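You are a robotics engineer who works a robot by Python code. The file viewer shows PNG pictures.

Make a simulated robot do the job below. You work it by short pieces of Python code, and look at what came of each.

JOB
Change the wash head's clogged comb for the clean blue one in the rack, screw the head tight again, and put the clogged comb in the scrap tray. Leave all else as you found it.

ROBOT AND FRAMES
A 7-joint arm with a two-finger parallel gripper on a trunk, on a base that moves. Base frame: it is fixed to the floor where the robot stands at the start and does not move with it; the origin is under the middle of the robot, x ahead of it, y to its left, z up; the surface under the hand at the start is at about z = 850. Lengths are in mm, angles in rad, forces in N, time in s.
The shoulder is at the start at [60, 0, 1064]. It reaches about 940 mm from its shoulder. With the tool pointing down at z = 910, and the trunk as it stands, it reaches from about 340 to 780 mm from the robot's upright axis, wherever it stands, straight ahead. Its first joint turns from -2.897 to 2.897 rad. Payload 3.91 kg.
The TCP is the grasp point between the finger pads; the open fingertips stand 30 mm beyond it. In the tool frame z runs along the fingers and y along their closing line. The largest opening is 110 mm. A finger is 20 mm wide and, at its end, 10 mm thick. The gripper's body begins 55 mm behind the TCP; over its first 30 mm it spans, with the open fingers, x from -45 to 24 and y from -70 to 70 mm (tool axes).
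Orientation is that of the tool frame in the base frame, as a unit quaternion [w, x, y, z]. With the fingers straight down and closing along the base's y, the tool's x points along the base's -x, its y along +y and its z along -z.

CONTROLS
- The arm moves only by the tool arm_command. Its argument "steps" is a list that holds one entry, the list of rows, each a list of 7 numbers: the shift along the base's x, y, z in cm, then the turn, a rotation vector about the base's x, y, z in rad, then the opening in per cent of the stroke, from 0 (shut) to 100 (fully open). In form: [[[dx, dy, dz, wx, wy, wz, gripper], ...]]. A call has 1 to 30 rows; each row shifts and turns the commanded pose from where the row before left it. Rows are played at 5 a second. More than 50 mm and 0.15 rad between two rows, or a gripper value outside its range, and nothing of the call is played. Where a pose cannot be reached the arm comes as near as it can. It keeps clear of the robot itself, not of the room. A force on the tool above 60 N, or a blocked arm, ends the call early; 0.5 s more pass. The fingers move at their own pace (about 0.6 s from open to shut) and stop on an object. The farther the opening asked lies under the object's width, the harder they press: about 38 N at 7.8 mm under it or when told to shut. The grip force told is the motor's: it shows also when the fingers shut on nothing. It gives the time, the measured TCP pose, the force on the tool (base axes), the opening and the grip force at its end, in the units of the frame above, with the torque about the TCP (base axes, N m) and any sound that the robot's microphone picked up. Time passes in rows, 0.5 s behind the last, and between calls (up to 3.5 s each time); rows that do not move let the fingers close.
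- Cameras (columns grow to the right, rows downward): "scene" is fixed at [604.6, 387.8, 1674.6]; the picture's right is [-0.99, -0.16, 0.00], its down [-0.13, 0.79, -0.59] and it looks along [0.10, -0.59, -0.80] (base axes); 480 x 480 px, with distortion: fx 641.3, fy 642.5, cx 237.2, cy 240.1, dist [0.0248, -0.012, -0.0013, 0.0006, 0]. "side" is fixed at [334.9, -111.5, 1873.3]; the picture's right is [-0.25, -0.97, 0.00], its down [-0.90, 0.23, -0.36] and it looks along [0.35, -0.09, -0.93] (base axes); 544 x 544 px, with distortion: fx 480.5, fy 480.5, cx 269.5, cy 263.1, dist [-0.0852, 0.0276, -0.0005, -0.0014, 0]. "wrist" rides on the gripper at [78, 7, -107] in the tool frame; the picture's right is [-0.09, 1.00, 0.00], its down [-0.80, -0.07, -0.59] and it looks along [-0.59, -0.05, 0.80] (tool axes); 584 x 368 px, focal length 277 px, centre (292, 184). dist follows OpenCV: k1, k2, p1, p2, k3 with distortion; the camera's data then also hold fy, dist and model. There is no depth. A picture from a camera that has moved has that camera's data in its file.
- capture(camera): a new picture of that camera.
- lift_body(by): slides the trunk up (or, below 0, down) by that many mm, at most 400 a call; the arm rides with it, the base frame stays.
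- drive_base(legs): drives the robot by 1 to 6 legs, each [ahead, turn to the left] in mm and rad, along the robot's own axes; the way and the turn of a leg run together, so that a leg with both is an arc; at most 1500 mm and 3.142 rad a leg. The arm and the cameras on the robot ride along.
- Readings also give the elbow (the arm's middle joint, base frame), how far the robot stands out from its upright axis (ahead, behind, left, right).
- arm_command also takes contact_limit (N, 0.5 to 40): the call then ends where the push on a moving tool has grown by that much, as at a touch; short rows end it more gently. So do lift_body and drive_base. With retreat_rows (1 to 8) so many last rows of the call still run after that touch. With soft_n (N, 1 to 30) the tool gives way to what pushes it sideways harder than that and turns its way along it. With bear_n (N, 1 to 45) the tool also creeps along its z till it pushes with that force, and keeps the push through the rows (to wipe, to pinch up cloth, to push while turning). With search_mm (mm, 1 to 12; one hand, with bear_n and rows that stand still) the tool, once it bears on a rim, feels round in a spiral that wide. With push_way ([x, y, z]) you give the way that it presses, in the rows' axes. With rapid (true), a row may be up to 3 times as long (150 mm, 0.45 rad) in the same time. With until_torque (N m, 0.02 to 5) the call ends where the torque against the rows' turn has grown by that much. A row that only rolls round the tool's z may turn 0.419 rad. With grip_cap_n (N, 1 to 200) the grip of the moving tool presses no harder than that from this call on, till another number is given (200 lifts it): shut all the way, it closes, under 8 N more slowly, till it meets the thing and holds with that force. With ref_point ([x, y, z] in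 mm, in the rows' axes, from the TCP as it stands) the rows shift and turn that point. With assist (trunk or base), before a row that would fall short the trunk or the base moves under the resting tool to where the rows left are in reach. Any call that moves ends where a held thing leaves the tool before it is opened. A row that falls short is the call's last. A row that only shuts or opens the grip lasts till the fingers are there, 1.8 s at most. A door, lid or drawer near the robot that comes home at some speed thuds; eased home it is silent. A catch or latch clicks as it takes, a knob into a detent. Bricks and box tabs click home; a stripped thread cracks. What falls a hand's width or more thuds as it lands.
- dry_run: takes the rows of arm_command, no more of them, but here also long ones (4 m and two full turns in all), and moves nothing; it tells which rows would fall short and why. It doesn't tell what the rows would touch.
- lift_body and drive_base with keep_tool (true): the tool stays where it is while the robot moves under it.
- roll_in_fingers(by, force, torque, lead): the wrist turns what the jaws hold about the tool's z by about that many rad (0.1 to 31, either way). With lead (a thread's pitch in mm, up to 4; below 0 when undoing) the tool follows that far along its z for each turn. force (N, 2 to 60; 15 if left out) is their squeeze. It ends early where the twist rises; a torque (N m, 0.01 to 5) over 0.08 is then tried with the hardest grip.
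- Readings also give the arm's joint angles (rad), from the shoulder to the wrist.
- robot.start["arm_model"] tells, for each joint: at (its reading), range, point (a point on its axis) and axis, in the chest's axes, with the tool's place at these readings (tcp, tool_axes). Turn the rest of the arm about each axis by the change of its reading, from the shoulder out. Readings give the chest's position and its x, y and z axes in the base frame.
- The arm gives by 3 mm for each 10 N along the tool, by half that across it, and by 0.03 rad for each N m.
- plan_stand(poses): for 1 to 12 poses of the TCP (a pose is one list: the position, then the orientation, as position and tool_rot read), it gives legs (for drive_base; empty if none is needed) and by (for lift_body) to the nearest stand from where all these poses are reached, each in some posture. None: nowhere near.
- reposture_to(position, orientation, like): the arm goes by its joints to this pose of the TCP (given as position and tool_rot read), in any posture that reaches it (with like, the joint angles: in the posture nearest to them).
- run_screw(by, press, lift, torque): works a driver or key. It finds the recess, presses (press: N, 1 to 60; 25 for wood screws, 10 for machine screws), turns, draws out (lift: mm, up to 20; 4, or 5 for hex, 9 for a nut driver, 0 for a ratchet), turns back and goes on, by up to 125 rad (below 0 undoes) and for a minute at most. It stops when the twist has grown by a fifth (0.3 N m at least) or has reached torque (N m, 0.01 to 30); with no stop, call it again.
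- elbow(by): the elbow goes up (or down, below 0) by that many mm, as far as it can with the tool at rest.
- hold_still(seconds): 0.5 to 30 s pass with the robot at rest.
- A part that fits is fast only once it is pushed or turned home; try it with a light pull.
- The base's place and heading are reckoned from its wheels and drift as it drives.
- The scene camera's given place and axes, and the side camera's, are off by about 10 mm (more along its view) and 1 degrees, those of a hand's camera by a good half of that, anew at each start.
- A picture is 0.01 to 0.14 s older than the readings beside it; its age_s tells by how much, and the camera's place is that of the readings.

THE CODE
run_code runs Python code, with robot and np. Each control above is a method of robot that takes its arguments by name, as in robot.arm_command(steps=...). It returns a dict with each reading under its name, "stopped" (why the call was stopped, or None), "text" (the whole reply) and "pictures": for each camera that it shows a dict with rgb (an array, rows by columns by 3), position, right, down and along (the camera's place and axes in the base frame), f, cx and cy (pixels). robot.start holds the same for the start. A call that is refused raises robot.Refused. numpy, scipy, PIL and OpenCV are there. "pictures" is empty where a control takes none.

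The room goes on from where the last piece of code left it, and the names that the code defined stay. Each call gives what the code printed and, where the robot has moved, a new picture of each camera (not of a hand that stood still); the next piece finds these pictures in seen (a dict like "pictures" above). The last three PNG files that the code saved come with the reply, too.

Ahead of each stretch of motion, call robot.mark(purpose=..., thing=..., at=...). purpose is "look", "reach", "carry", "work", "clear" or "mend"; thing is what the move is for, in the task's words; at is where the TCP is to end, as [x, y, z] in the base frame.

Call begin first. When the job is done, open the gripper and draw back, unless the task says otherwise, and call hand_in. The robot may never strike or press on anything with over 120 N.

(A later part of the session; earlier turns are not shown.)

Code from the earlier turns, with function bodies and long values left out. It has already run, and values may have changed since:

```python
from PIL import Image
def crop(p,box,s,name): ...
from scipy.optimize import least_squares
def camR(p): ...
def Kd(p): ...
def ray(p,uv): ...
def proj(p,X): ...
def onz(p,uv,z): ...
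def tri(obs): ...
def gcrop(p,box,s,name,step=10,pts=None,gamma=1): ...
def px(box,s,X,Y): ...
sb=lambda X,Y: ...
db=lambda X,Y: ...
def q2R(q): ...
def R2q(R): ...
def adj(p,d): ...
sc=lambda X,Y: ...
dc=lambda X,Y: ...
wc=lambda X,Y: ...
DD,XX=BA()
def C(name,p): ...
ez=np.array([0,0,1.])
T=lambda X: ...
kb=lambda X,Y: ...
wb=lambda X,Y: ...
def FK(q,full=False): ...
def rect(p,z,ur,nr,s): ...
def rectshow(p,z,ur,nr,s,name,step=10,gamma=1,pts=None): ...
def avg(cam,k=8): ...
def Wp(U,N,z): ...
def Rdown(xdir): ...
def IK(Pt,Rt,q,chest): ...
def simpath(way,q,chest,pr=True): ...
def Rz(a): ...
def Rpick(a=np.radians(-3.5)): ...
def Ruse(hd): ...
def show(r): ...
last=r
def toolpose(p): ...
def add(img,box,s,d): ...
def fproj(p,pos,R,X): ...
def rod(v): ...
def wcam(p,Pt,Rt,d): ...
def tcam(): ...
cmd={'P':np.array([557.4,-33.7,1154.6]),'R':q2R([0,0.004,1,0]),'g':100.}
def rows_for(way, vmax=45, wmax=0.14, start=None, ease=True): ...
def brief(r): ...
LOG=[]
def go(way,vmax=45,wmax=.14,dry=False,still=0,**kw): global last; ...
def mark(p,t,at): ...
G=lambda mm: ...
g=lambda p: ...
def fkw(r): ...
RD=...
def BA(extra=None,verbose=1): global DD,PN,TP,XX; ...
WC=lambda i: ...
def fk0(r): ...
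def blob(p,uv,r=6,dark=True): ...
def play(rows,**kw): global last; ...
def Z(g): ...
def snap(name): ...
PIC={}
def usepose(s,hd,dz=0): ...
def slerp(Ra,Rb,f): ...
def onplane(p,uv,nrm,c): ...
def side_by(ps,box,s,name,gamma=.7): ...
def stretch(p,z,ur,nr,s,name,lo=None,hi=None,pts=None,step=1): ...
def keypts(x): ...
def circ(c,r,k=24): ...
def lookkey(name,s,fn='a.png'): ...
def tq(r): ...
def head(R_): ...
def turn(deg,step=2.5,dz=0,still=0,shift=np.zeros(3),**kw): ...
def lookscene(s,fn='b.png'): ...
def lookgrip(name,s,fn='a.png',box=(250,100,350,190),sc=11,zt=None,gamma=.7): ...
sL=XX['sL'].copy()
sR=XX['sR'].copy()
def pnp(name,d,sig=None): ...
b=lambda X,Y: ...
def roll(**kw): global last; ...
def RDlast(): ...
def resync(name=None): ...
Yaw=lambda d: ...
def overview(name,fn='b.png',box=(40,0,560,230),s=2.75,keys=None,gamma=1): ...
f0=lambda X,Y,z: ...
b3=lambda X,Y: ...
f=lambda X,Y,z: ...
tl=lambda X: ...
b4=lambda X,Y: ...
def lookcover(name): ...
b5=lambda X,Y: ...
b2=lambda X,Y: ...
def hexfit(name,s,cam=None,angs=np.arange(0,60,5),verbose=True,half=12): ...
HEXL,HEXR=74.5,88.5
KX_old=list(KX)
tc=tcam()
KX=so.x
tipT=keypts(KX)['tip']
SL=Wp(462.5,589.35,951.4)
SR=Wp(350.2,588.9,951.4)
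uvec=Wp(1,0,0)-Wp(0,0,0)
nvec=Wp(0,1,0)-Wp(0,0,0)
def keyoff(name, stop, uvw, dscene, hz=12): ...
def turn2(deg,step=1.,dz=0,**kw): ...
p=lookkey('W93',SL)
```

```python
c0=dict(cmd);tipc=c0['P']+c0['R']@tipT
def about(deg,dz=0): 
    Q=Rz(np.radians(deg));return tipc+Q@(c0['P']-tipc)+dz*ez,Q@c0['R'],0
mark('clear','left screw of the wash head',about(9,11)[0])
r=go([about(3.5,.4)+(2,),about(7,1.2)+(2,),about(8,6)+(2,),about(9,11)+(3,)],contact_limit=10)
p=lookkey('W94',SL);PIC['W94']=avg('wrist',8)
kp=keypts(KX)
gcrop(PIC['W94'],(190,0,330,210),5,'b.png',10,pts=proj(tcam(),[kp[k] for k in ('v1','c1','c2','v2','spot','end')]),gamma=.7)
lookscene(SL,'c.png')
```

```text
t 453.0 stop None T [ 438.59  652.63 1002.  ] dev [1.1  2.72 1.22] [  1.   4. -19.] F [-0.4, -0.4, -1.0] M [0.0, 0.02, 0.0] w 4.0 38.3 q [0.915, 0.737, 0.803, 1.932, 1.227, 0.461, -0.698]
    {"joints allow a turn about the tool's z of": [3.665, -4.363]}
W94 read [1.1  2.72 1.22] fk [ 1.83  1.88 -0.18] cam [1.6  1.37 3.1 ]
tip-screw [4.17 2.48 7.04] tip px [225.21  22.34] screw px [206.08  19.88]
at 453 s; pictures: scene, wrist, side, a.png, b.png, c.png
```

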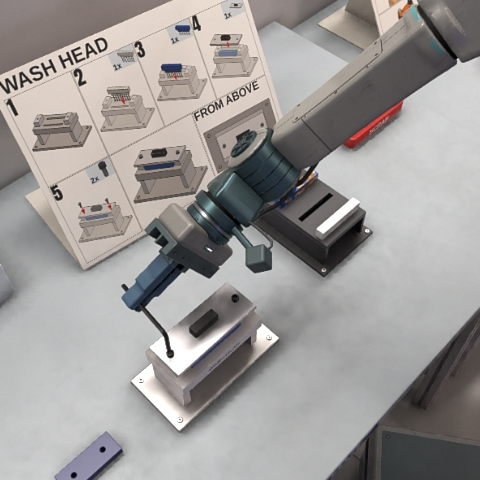

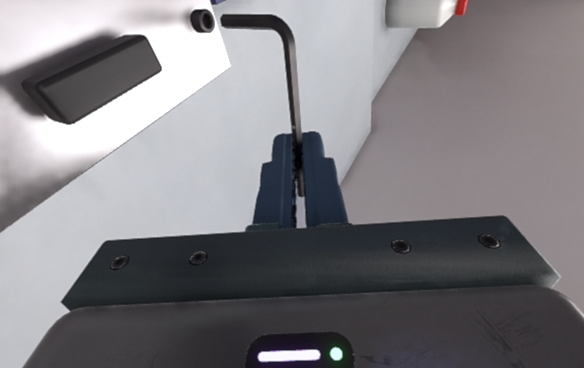

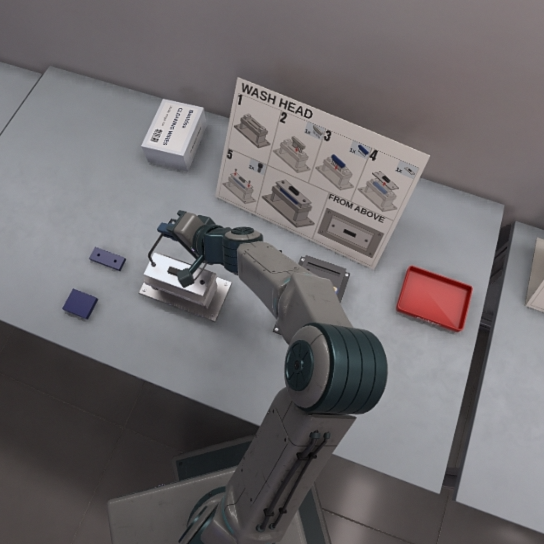

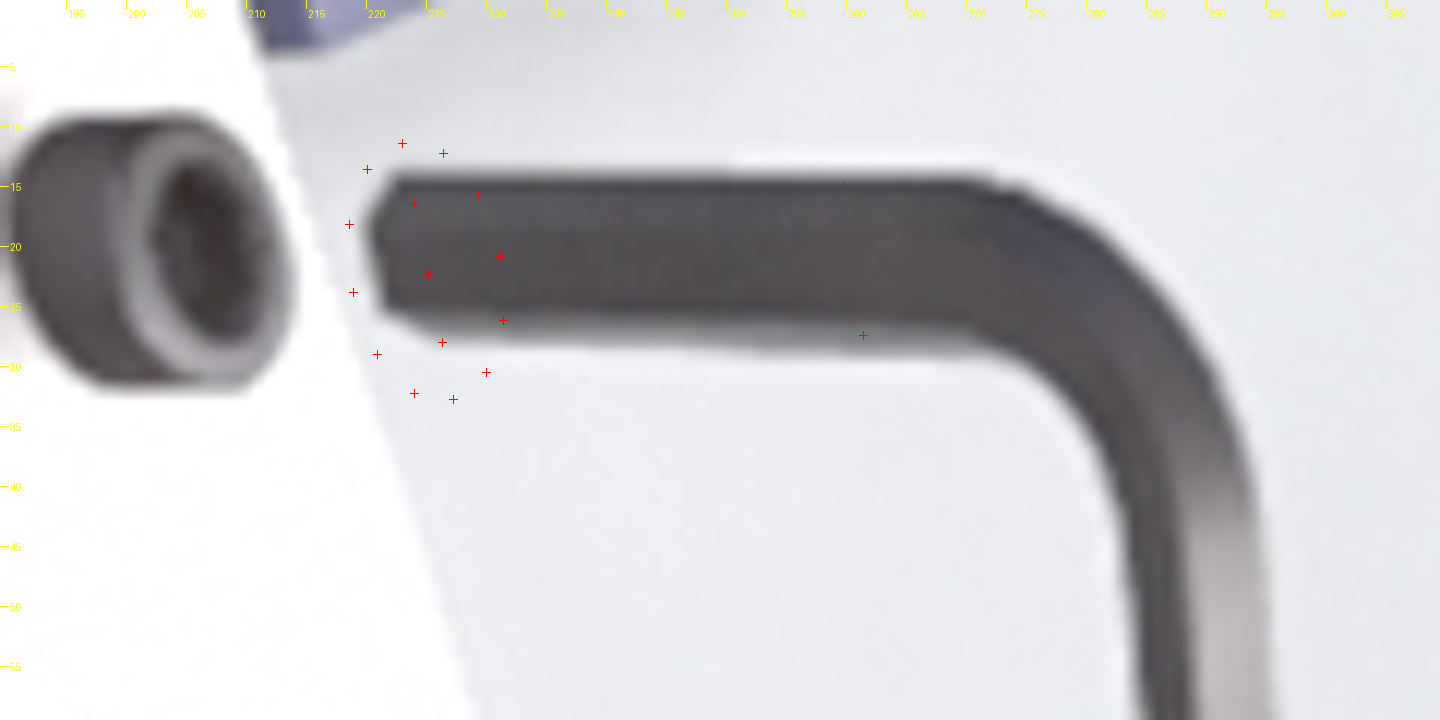

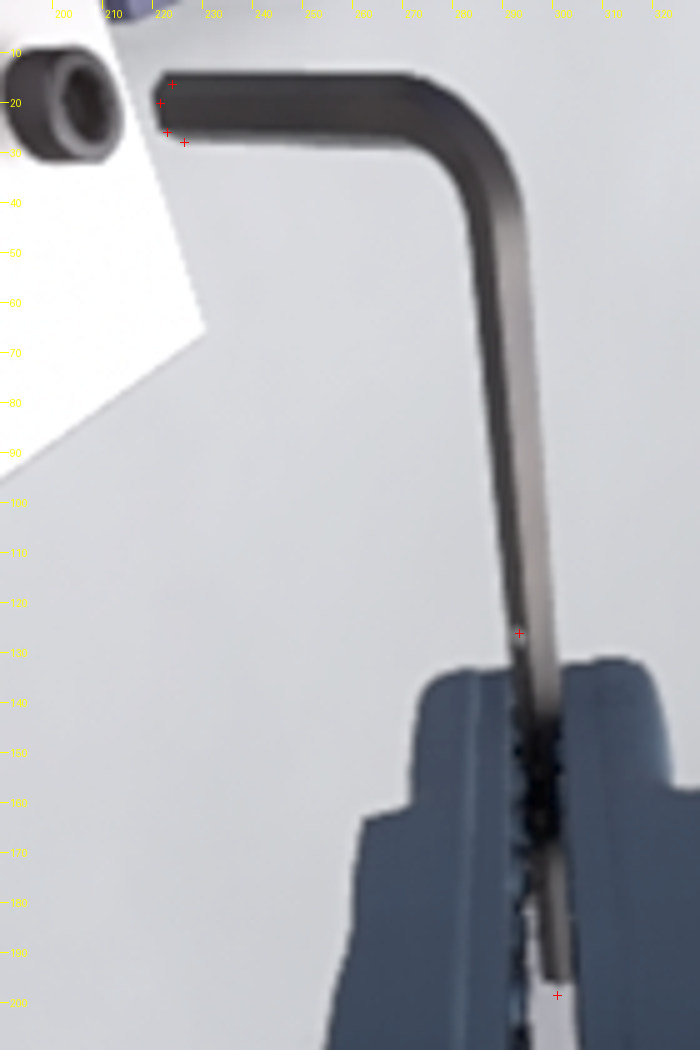

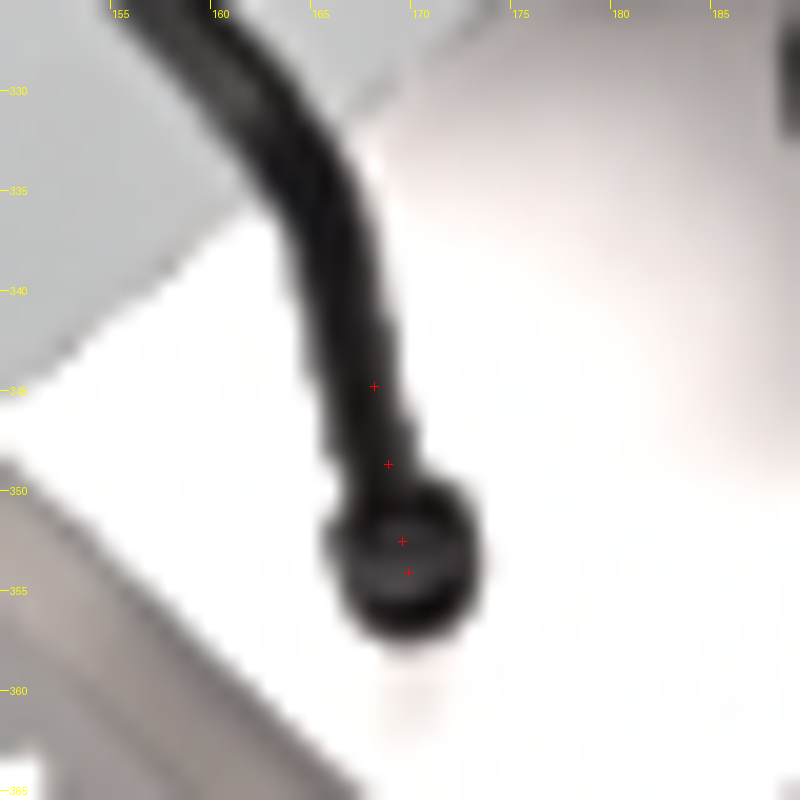

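```python
KX2=np.array(KX);k0=keypts(KX2)
obs={k:proj(tc,k0[k])+np.array(d_) for k,d_ in dict(v1=(-.6,-1.35),v2=(-.6,-1.2),spot=(0,.5),end=(0,-2.5)).items()}
ob15=proj(tc,k0['c']+8*k0['s'])[1]+.15
so=least_squares(lambda x:np.r_[np.concatenate([proj(tc,keypts(x)[k])-v for k,v in obs.items()])/.3,(proj(tc,keypts(x)['c']+8*keypts(x)['s'])[1]-ob15)/.2,(x-KX2)/[2,1.5,.2,.015]],KX2)
print(so.x,np.degrees(so.x[2:]),keypts(so.x)['tip'],so.fun.round(1))
KX=so.x;kp=keypts(KX);Pt,Rt=RD['W94']
print('tip-screw',T(Pt+Rt@kp['tip']-sL))
pts=[Pt+Rt@q for q in (kp['tip'],kp['tip']-10*kp['s'],kp['tip']-20*kp['s'],kp['c']-15*kp['e1'],kp['c']-30*kp['e1'],kp['c']-45*kp['e1'],kp['end'])]
ps=avg('scene',4);pd_=avg('side',4)
gcrop(ps,(110,270,200,370),10,'a.png',10,pts=proj(C('scene',ps),pts))
gcrop(pd_,(135,210,195,275),15,'b.png',10,pts=proj(C('side',pd_),pts+[sL]))
w=wcam(PIC['W94'],Pt,Rt,DD['wrist'])
stretch(w,952.3,(454.5,470.5),(581.3,597.3),50,'c.png',hi=130)
```

```text
[63.78 21.56 -0.05  0.54] [-2.79 30.88] [ 64.52 -28.15  35.28] [-0.5 -0.2  0.  -0.3 -0.1 -1.  -0.4  0.6  0.6  0.   0.6 -0.2  0.9]
tip-screw [2.81 1.55 7.07]
at 453 s; pictures: a.png, b.png, c.png
```

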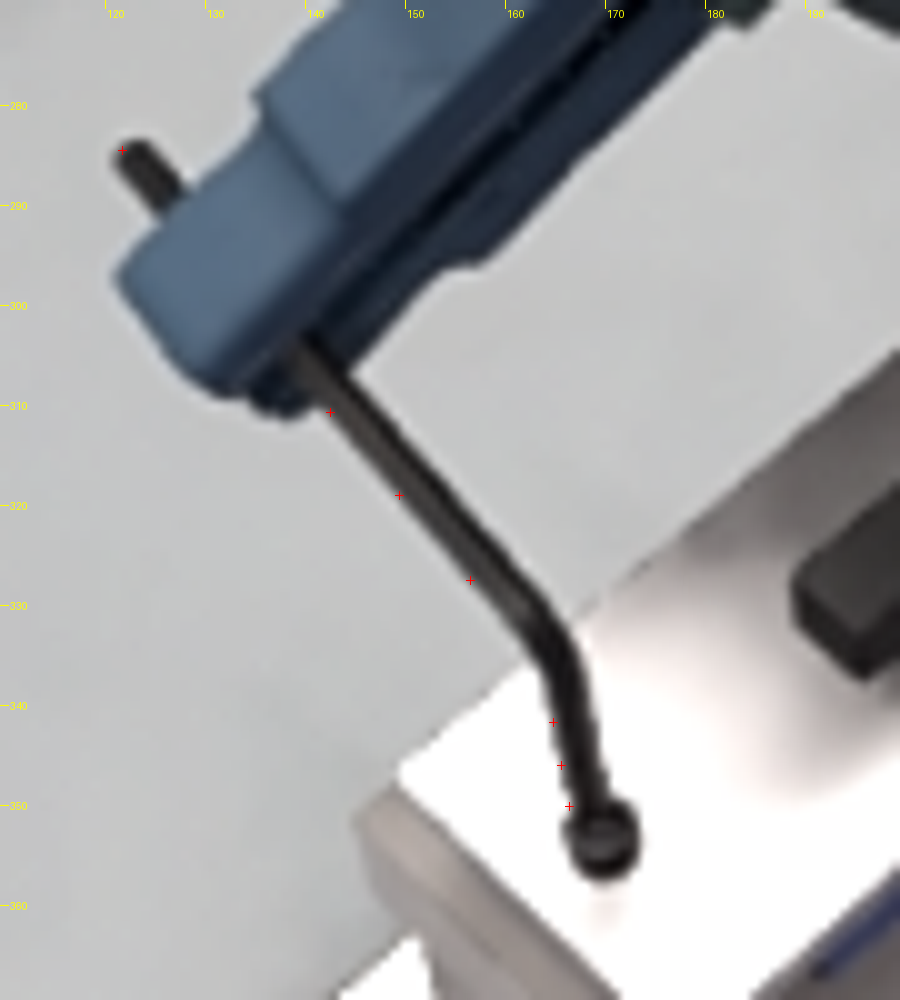

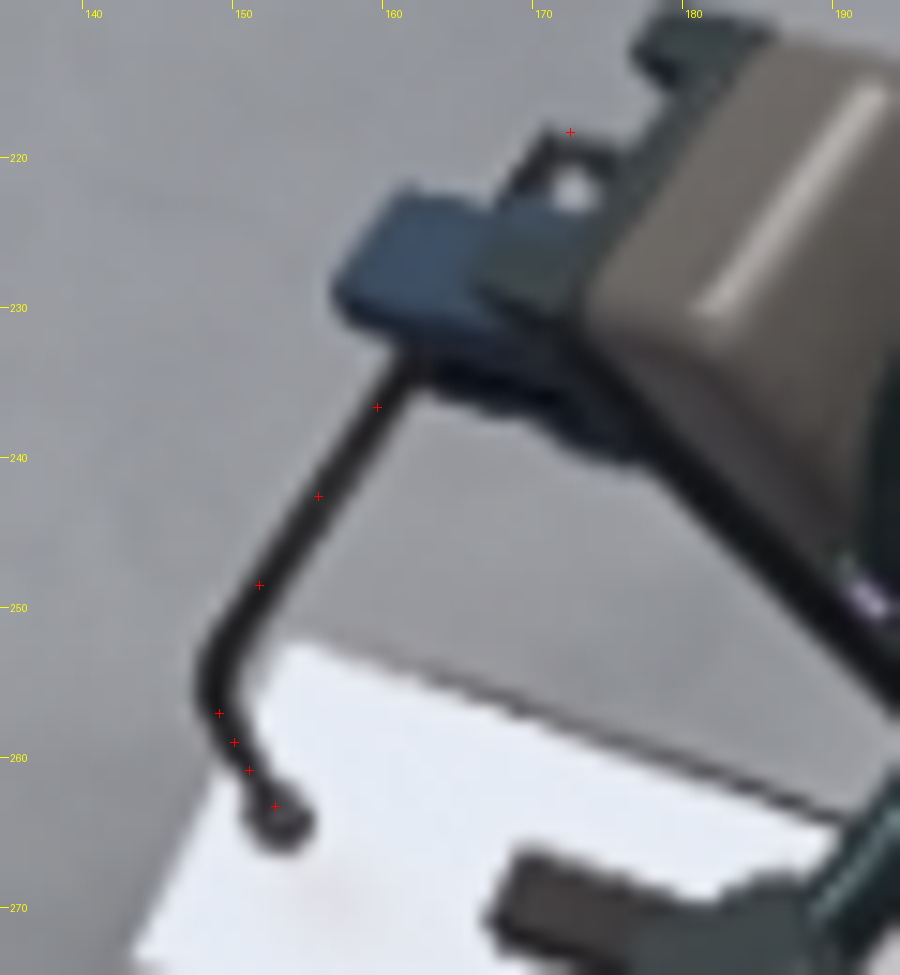

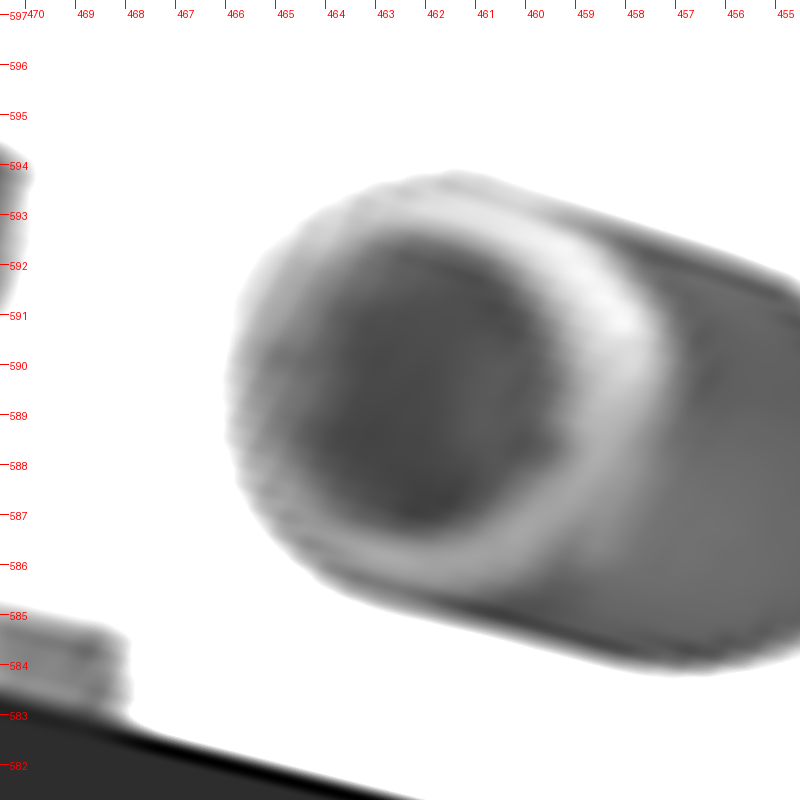

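```python
ims=[]
for nm in ('W15','W16','W85','W94'):
    w=wcam(PIC[nm],*RD[nm],DD['wrist'])
    stretch(w,952.3,(456,469),(583,596),45,'t.png',hi=None);ims.append(np.array(Image.open('t.png')));print(nm,head(RD[nm][1]))
Image.fromarray(np.vstack([np.hstack(ims[:2]),np.hstack(ims[2:])])).save('a.png')
ims=[]
for nm in ('W15','W16','W85','W94'):
    w=wcam(PIC[nm],*RD[nm],DD['wrist']);c=proj(w,sL).round().astype(int)
    gcrop(PIC[nm],(c[0]-16,c[1]-14,c[0]+12,c[1]+14),20,'t.png',5,gamma=.6);ims.append(np.array(Image.open('t.png')))
Image.fromarray(np.vstack([np.hstack(ims[:2]),np.hstack(ims[2:])])).save('b.png')
import os;os.remove('t.png')
tt_=keypts(KX_old)['tip']
for i in range(18,38):
    r=LOG[i][1];Rm_=q2R(r['tool_rot']);F=np.array(r.get('mean force',r['ft_force']));print(i,round(head(Rm_),1),(np.array(r['wrist_torque'])+np.cross(-(Rm_@tt_)/1000,F))[2].round(2),r['wrist_torque'][2])
```

```text
W15 50.06968849681894
W16 50.13713147167425
W85 74.40293357701347
W94 45.3682998050686
18 50.4 -0.07 -0.02
19 50.2 -0.02 -0.04
20 55.0 -0.01 0.02
21 58.9 0.0 -0.04
22 63.8 -0.06 -0.05
23 68.7 -0.01 0.05
24 73.8 -0.02 0.02
25 79.1 0.03 0.06
26 87.0 -0.08 0.04
27 95.1 -0.02 0.0
28 102.9 0.04 -0.02
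29 110.8 0.08 0.04
30 70.0 -0.04 -0.01
31 53.9 -0.0 0.01
32 53.8 0.03 0.03
33 56.8 0.03 -0.02
34 59.8 0.03 -0.03
35 62.7 0.0 -0.03
36 65.7 -0.01 -0.12
37 88.0 -0.03 -0.03
at 453 s; pictures: a.png, b.png
```

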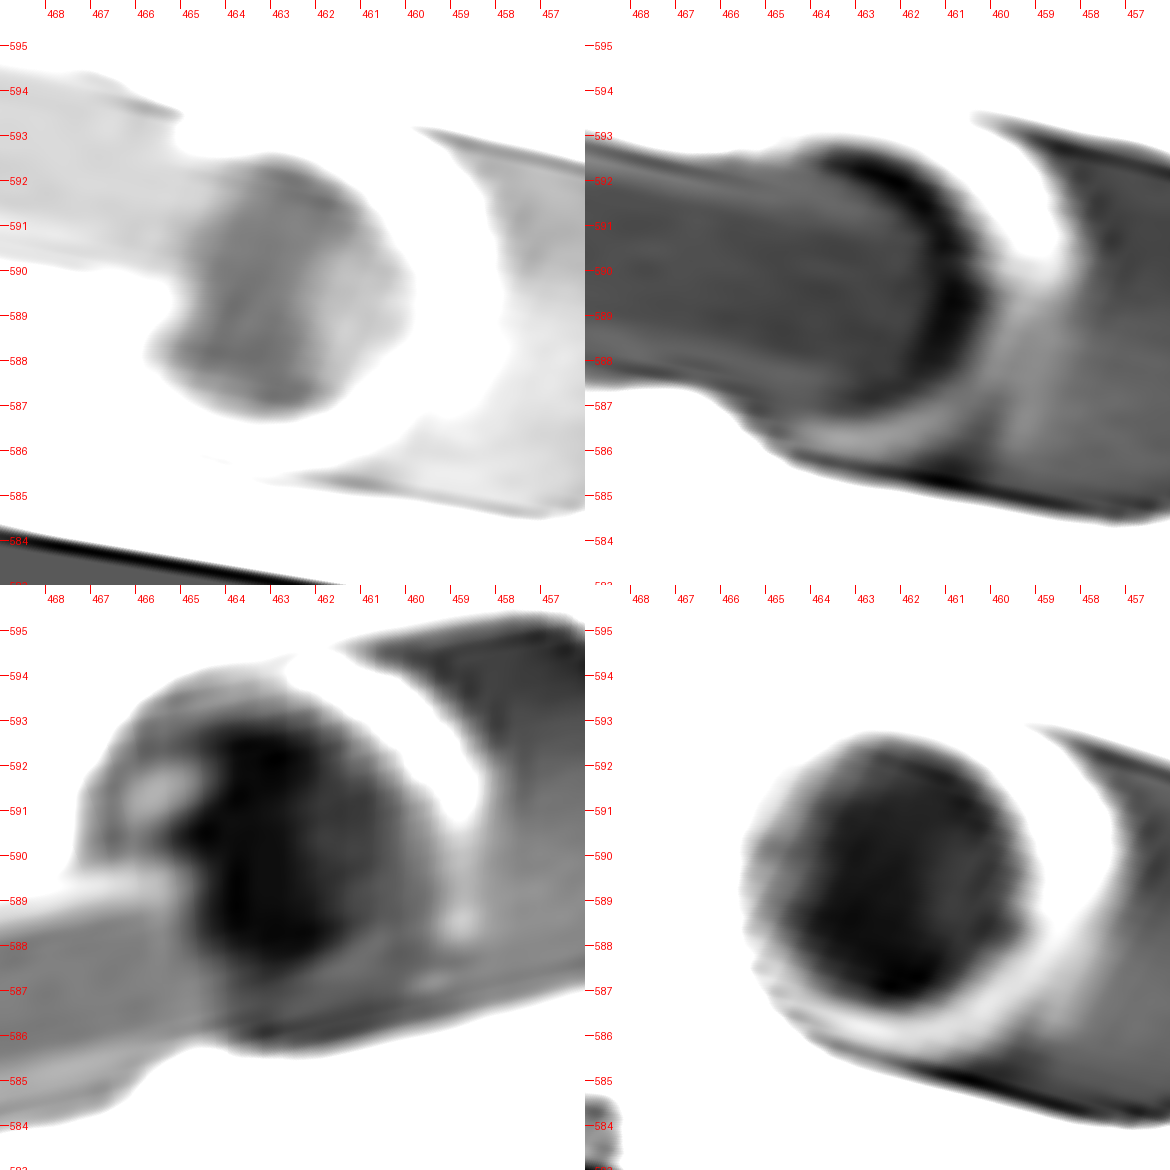

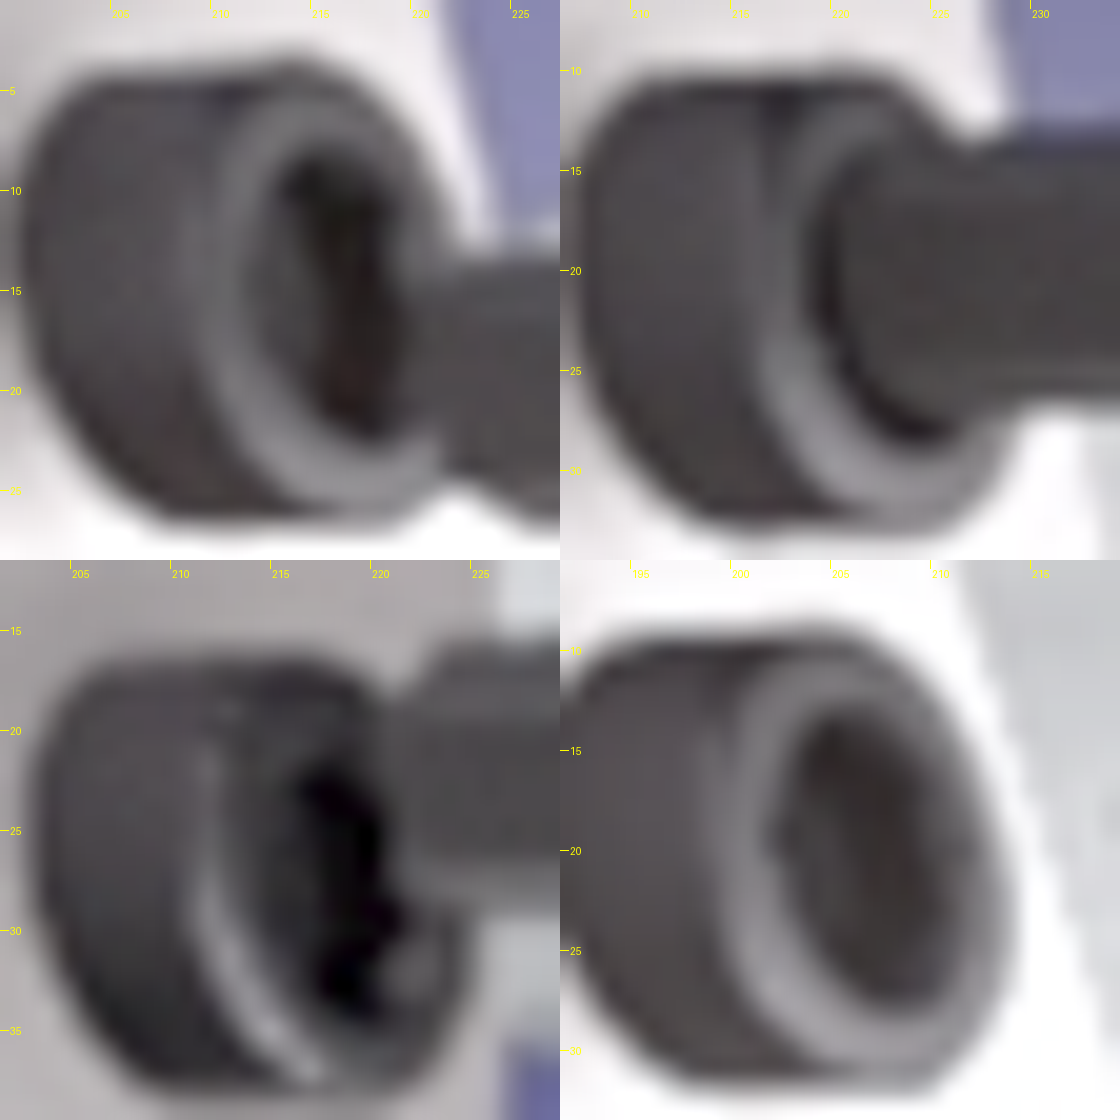

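```python
def kframe(x):
    k=keypts(x);return np.c_[k['e1'],k['s'],np.cross(k['e1'],k['s'])]
def usepose2(s,hd,dz):
    h=np.array([np.cos(np.radians(hd)),np.sin(np.radians(hd)),0]);e1=np.cross(ez,h)
    R_=np.c_[e1,-ez,np.cross(e1,-ez)]@kframe(KX).T
    return s+dz*ez-R_@tipT,R_
KX[3]=.532;tipT=keypts(KX)['tip']
Pu,Ru_=usepose2(SR,HEXR,5);Pu=Pu-.5*uvec-1.0*nvec
tip0=cmd['P']+cmd['R']@tipT;tip1=Pu+Ru_@tipT;R0_=cmd['R']
def mid(f,z,fr):
    R_=slerp(R0_,Ru_,fr);t_=tip0+f*(tip1-tip0);t_[2]=z;return t_-R_@tipT,R_,0
way=[mid(.15,969,.15),mid(.35,971,.4),mid(.55,971,.62),mid(.75,970,.85),mid(.94,964,1),(Pu,Ru_,0,6)]
go(way,vmax=20,wmax=.1,dry=True)
mark('reach','right screw of the wash head',Pu)
r=go(way,vmax=20,wmax=.1)
p=lookkey('W95',SR);lookscene(SR)
```

```text
10 every row is in reach
t 455.4 stop None T [ 370.27  653.48 1002.1 ] dev [0.86 3.21 1.98] [  1.   1. -15.] F [0.1, 1.2, 0.3] M [0.01, -0.02, -0.02] w 4.0 37.5 q [0.827, 0.864, 0.595, 1.52, 0.585, 1.239, -0.586]
    {"joints allow a turn about the tool's z of": [3.84, -3.491]}
W95 read [0.86 3.21 1.98] fk [0.55 3.75 0.1 ] cam [-0.56  4.11  3.11]
tip-screw [1.06 2.18 6.09] tip px [224.21  21.1 ] screw px [213.28  14.91]
at 455 s; pictures: scene, wrist, side, a.png, b.png
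```

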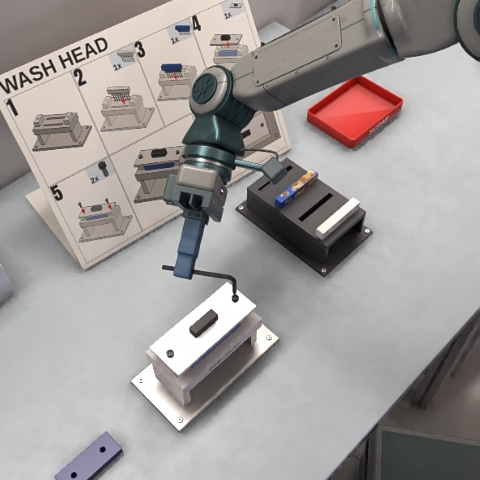

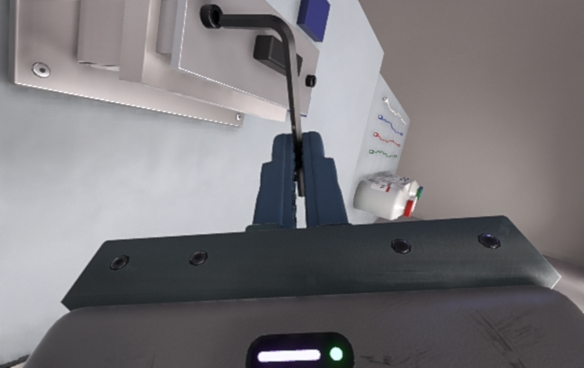

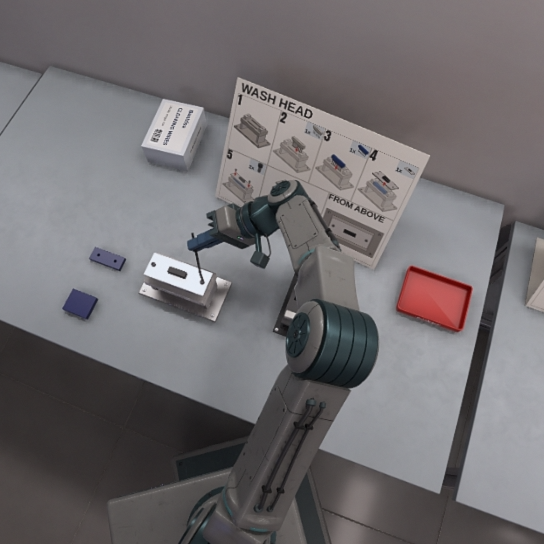

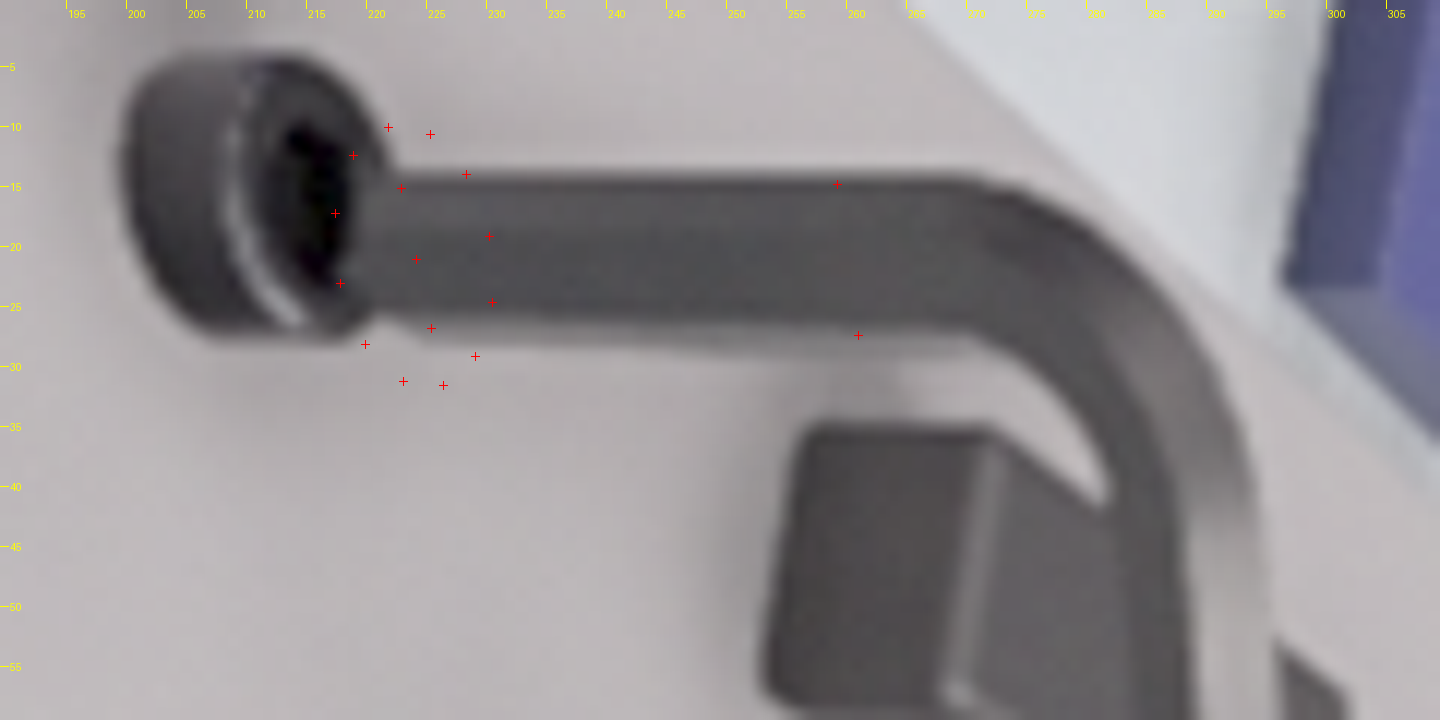

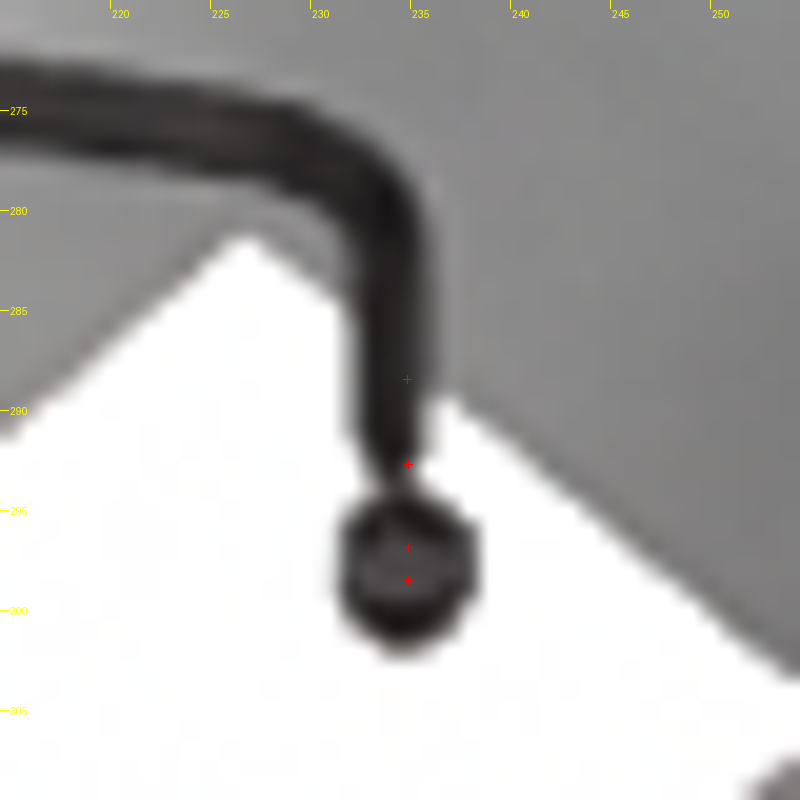

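```python
d=keyoff('W95',sR,(312,196),-17)
dd=-d*.75;dd[2]=0
Pn=cmd['P']+dd-(d[2]-2.2)*ez
mark('reach','right screw of the wash head',Pn-5*ez)
r=go([(Pn,Ru_,0,2.2)],contact_limit=4)
p=lookkey('W96',SR);lookscene(SR)
```

```text
tip - screw top [-1.26  2.8   7.09] sd [0.13 0.67 0.67]
t 456.6 stop None T [371.51 648.17 997.  ] dev [ 1.16 -0.    1.76] [  1.   1. -15.] F [-0.2, 0.3, -1.0] M [-0.01, -0.02, 0.0] w 4.0 38.1 q [0.827, 0.866, 0.597, 1.538, 0.588, 1.222, -0.595]
    {"joints allow a turn about the tool's z of": [3.84, -3.491]}
W96 read [ 1.16 -0.    1.76] fk [ 1.8   1.69 -0.24] cam [1.64 1.77 1.97]
tip-screw [ 2.81 -2.56  0.92] tip px [224.21  21.1 ] screw px [217.44  24.39]
at 457 s; pictures: scene, wrist, side, a.png, b.png
```

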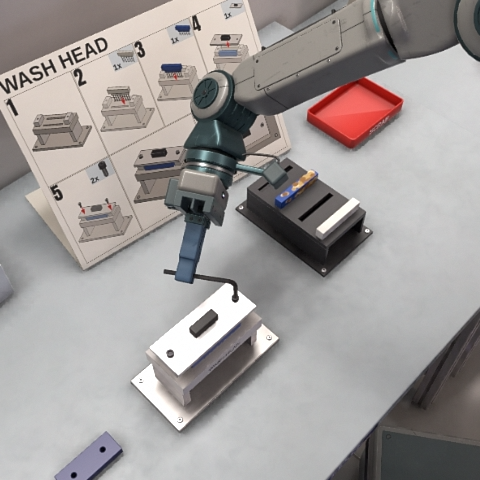

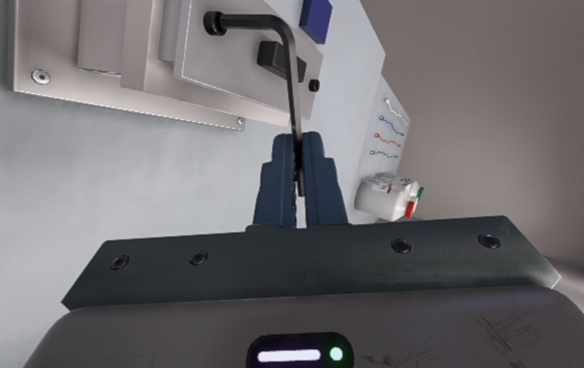

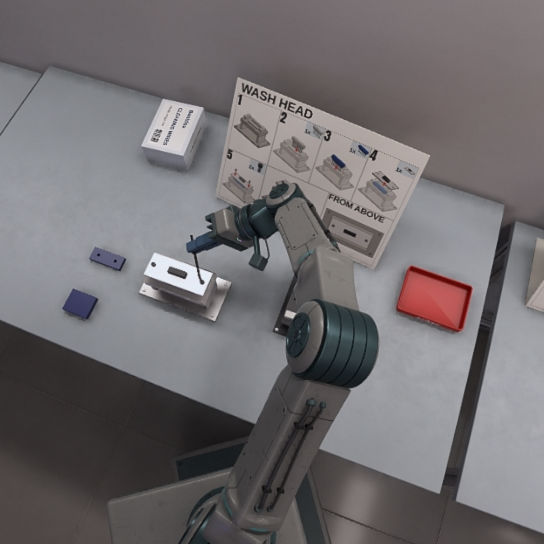

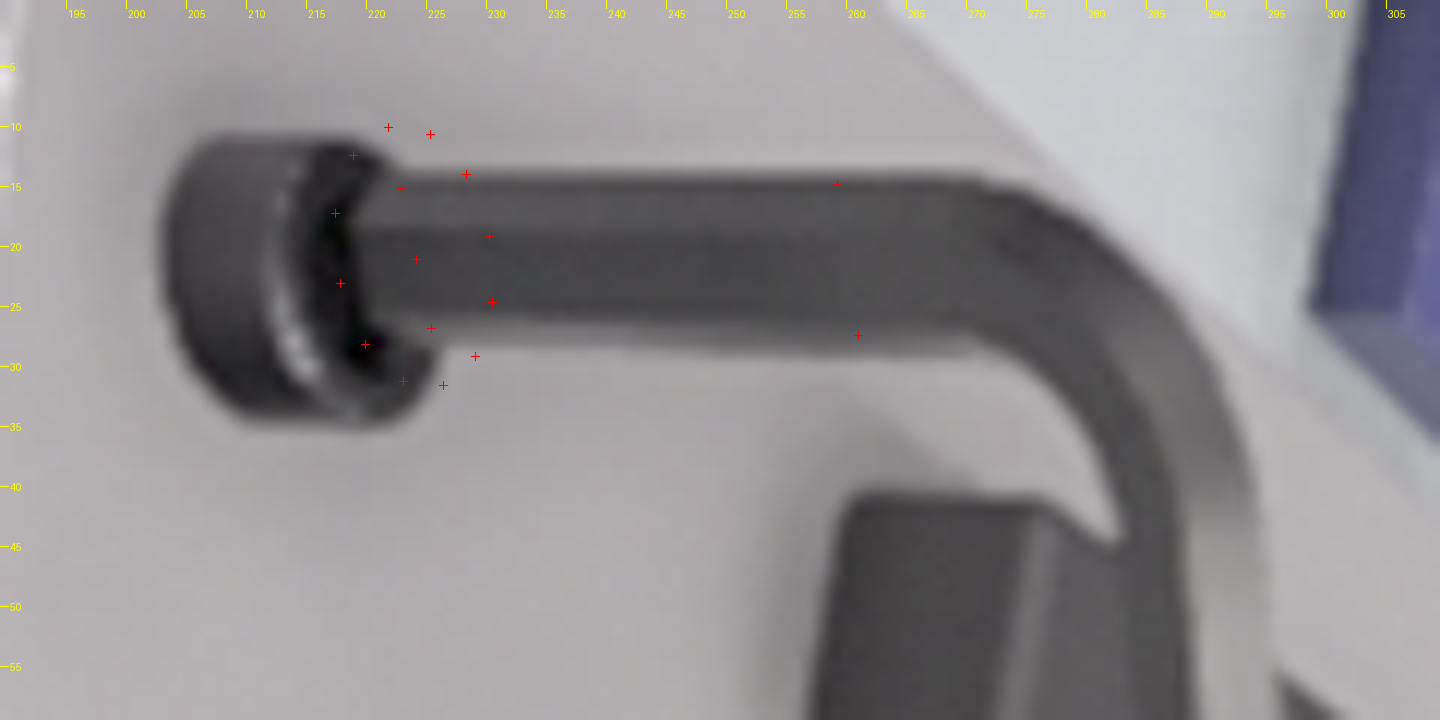

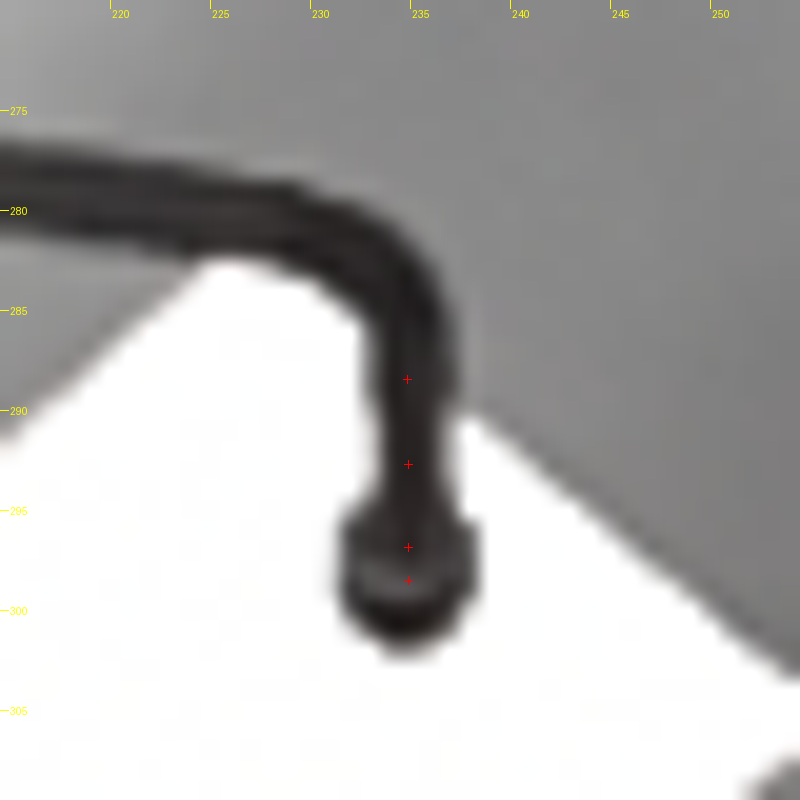

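```python
def keyoff2(name,stop,uvw,dsx,dsy):
    Pt,Rt=RD[name];tc=tcam();cs=C('scene',seen['scene']);uv=px((190,0),12,*uvw)
    f=lambda d:np.r_[(proj(tc,tipT-Rt.T@d)-uv)/.4,(proj(cs,stop+d)-proj(cs,stop)-np.array([dsx,dsy])/20)/[.15,.4]]
    s=least_squares(f,np.array([0,0,5.]));cov=np.linalg.inv(s.jac.T@s.jac)
    print('tip - screw top',T(s.x),'sd',np.sqrt(np.diag(cov)),s.fun);return s.x
keyoff2('W95',sR,(312+14,196),-17,-93)
d=keyoff2('W96',sR,(355+14,283),6,-8)
pd_=avg('side',5);c=proj(C('side',pd_),sR).round().astype(int)
gcrop(pd_,(c[0]-20,c[1]-27,c[0]+20,c[1]+13),20,'c.png',5,pts=proj(C('side',pd_),[sR-4*ez,sR,sR+10*ez,sR+20*ez,sR+30*ez]))
```

```text
tip - screw top [-1.35  2.84  6.46] sd [0.13 0.35 0.36] [-0.01 -0.03  0.03  0.02]
tip - screw top [ 0.25 -0.9   1.99] sd [0.13 0.34 0.35] [-0.07 -0.3   0.37  0.29]
at 457 s; pictures: c.png
```

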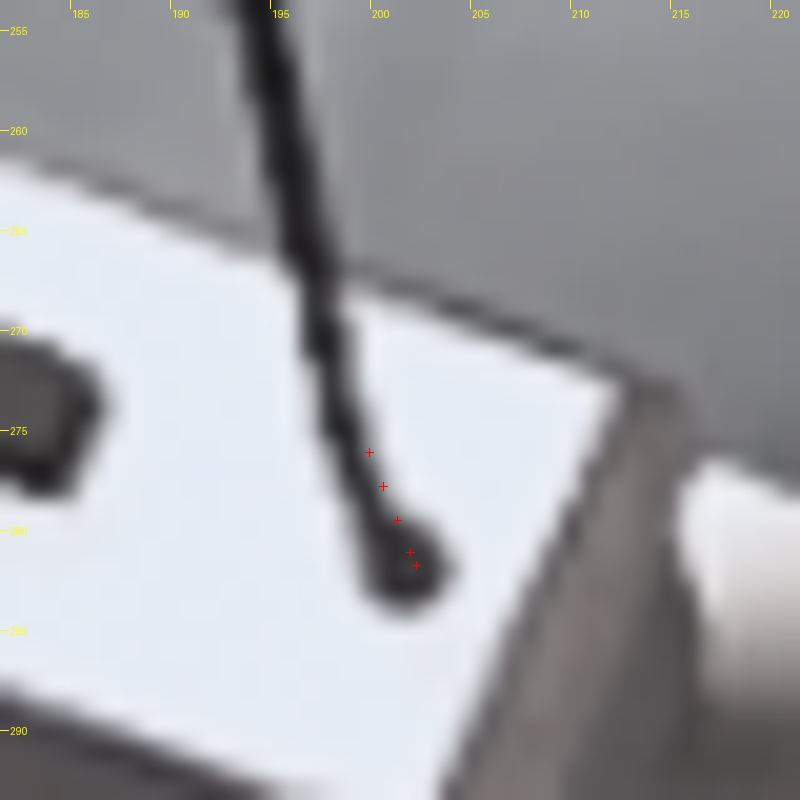

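```python
dd=-.3*uvec+.45*nvec
Pn=cmd['P']+dd-5.8*ez
mark('reach','right screw of the wash head',Pn)
r=go([(cmd['P']+dd-1.0*ez,Ru_,0,1.2),(Pn,Ru_,0,1.2)],contact_limit=5)
p=lookkey('W97',SR);lookscene(SR);print(tq(r))
```

```text
t 458.3 stop stopped in row 6: the force on the tool changed by as much as was asked; the commanded pose now lies on the row's line, as far along as the tool got T [371.43 650.81 993.  ] dev [0. 0. 0.] [0. 0. 0.] F [-0.3, -1.0, -1.2] M [0.01, 0.03, 0.01] w 4.0 38.0 q [0.826, 0.873, 0.595, 1.534, 0.586, 1.222, -0.597]
    {"joints allow a turn about the tool's z of": [3.84, -3.491], 'stopped in row 6': "the force on the tool changed by as much as was asked; the commanded pose now lies on the row's line, as far along as the tool got"}
W97 read [0. 0. 0.] fk [ 0.25  0.07 -0.9 ] cam [-0.11  0.35  2.43]
tip-screw [ 2.55 -0.78 -2.47] tip px [224.21  21.1 ] screw px [224.2   20.39]
[ 0.08  0.09 -0.06]
at 458 s; pictures: scene, wrist, side, a.png, b.png
```

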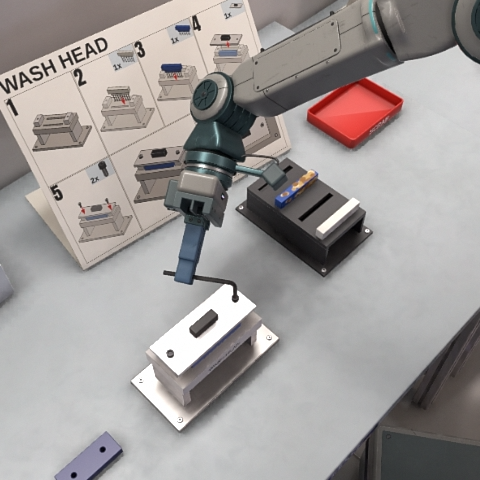

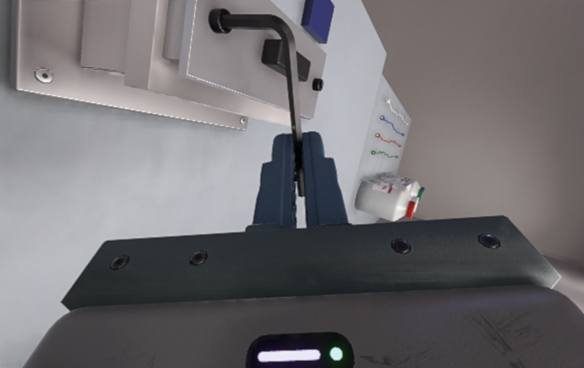

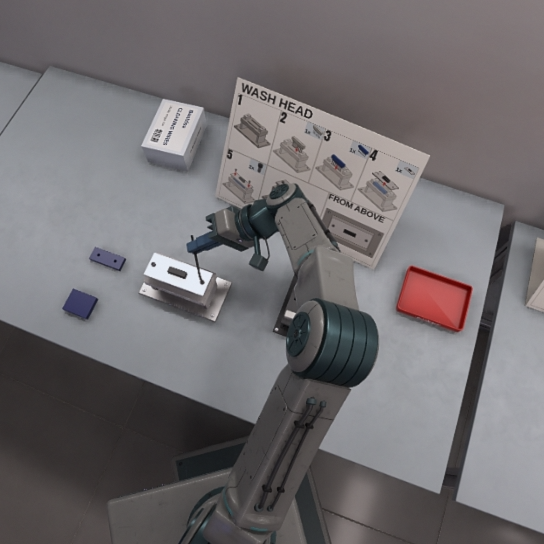

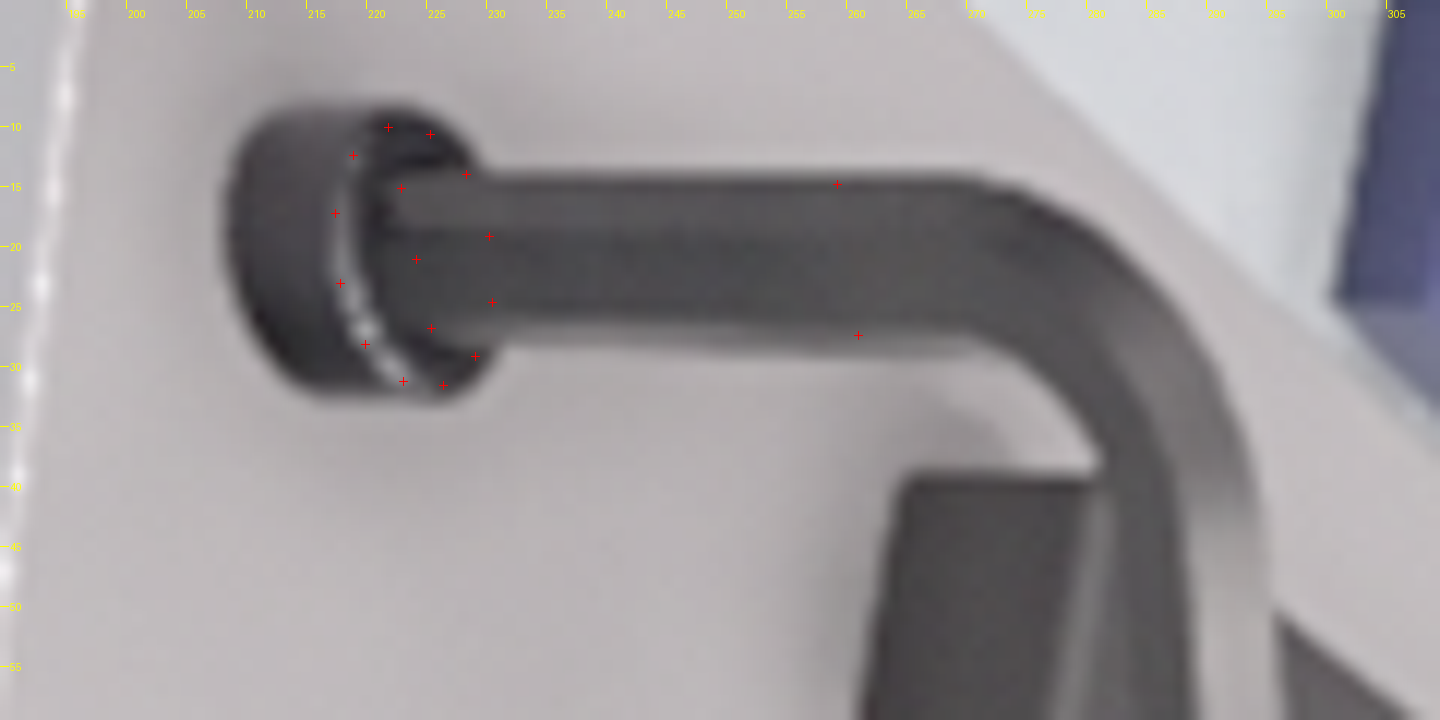

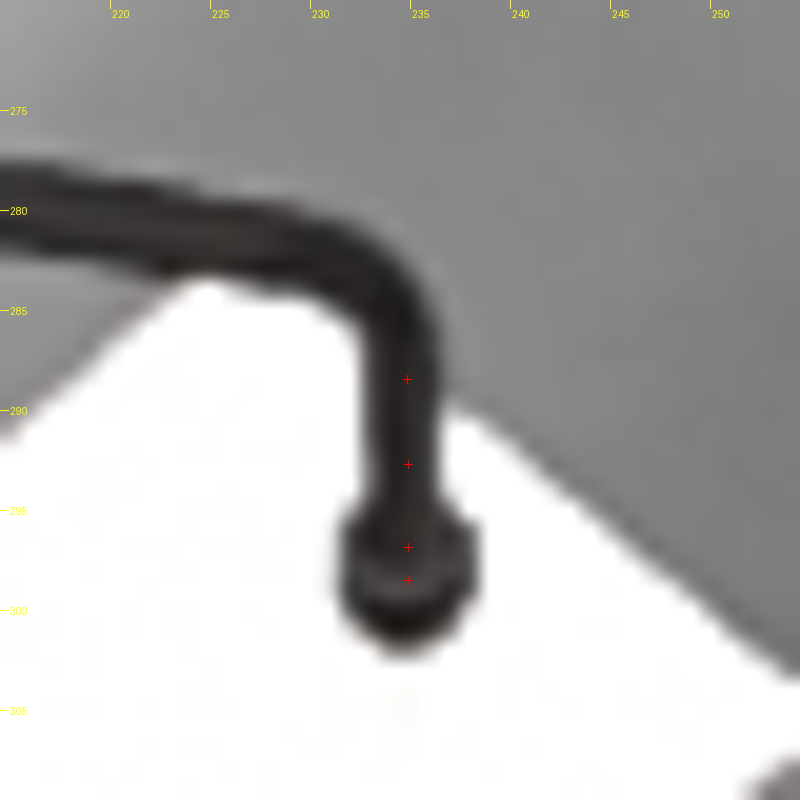

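```python
ims=[]
for nm,s_,hi in (('W95',sR,60),('W80',sR,110),('W85',sL,60),('W73',sL,90)):
    w=wcam(PIC[nm],*RD[nm],DD['wrist']);t_=T(s_)
    stretch(w,952.3,(round(t_[0])-6.5,round(t_[0])+6.5),(583,596),45,'t.png',hi=hi);ims.append(np.array(Image.open('t.png')));print(nm,head(RD[nm][1]))
Image.fromarray(np.vstack([np.hstack(ims[:2]),np.hstack(ims[2:])])).save('a.png');os.remove('t.png')
d=keyoff2('W97',sR,(418+14,252),-5,12)
Pt,Rt=RD['W97'];kp=keypts(KX);print('short arm',Rt@kp['s'],'long arm heading',np.degrees(np.arctan2(*(Rt@kp['e1'])[1::-1]))-90)
```

```text
W95 85.27342051933783
W80 122.18712800329308
W85 74.40293357701347
W73 68.59856565123096
tip - screw top [ 0.38  0.09 -1.1 ] sd [0.13 0.35 0.35] [ 0.01  0.02 -0.03 -0.02]
short arm [-0.  0. -1.] long arm heading 87.64004905770275
at 458 s; pictures: a.png
```

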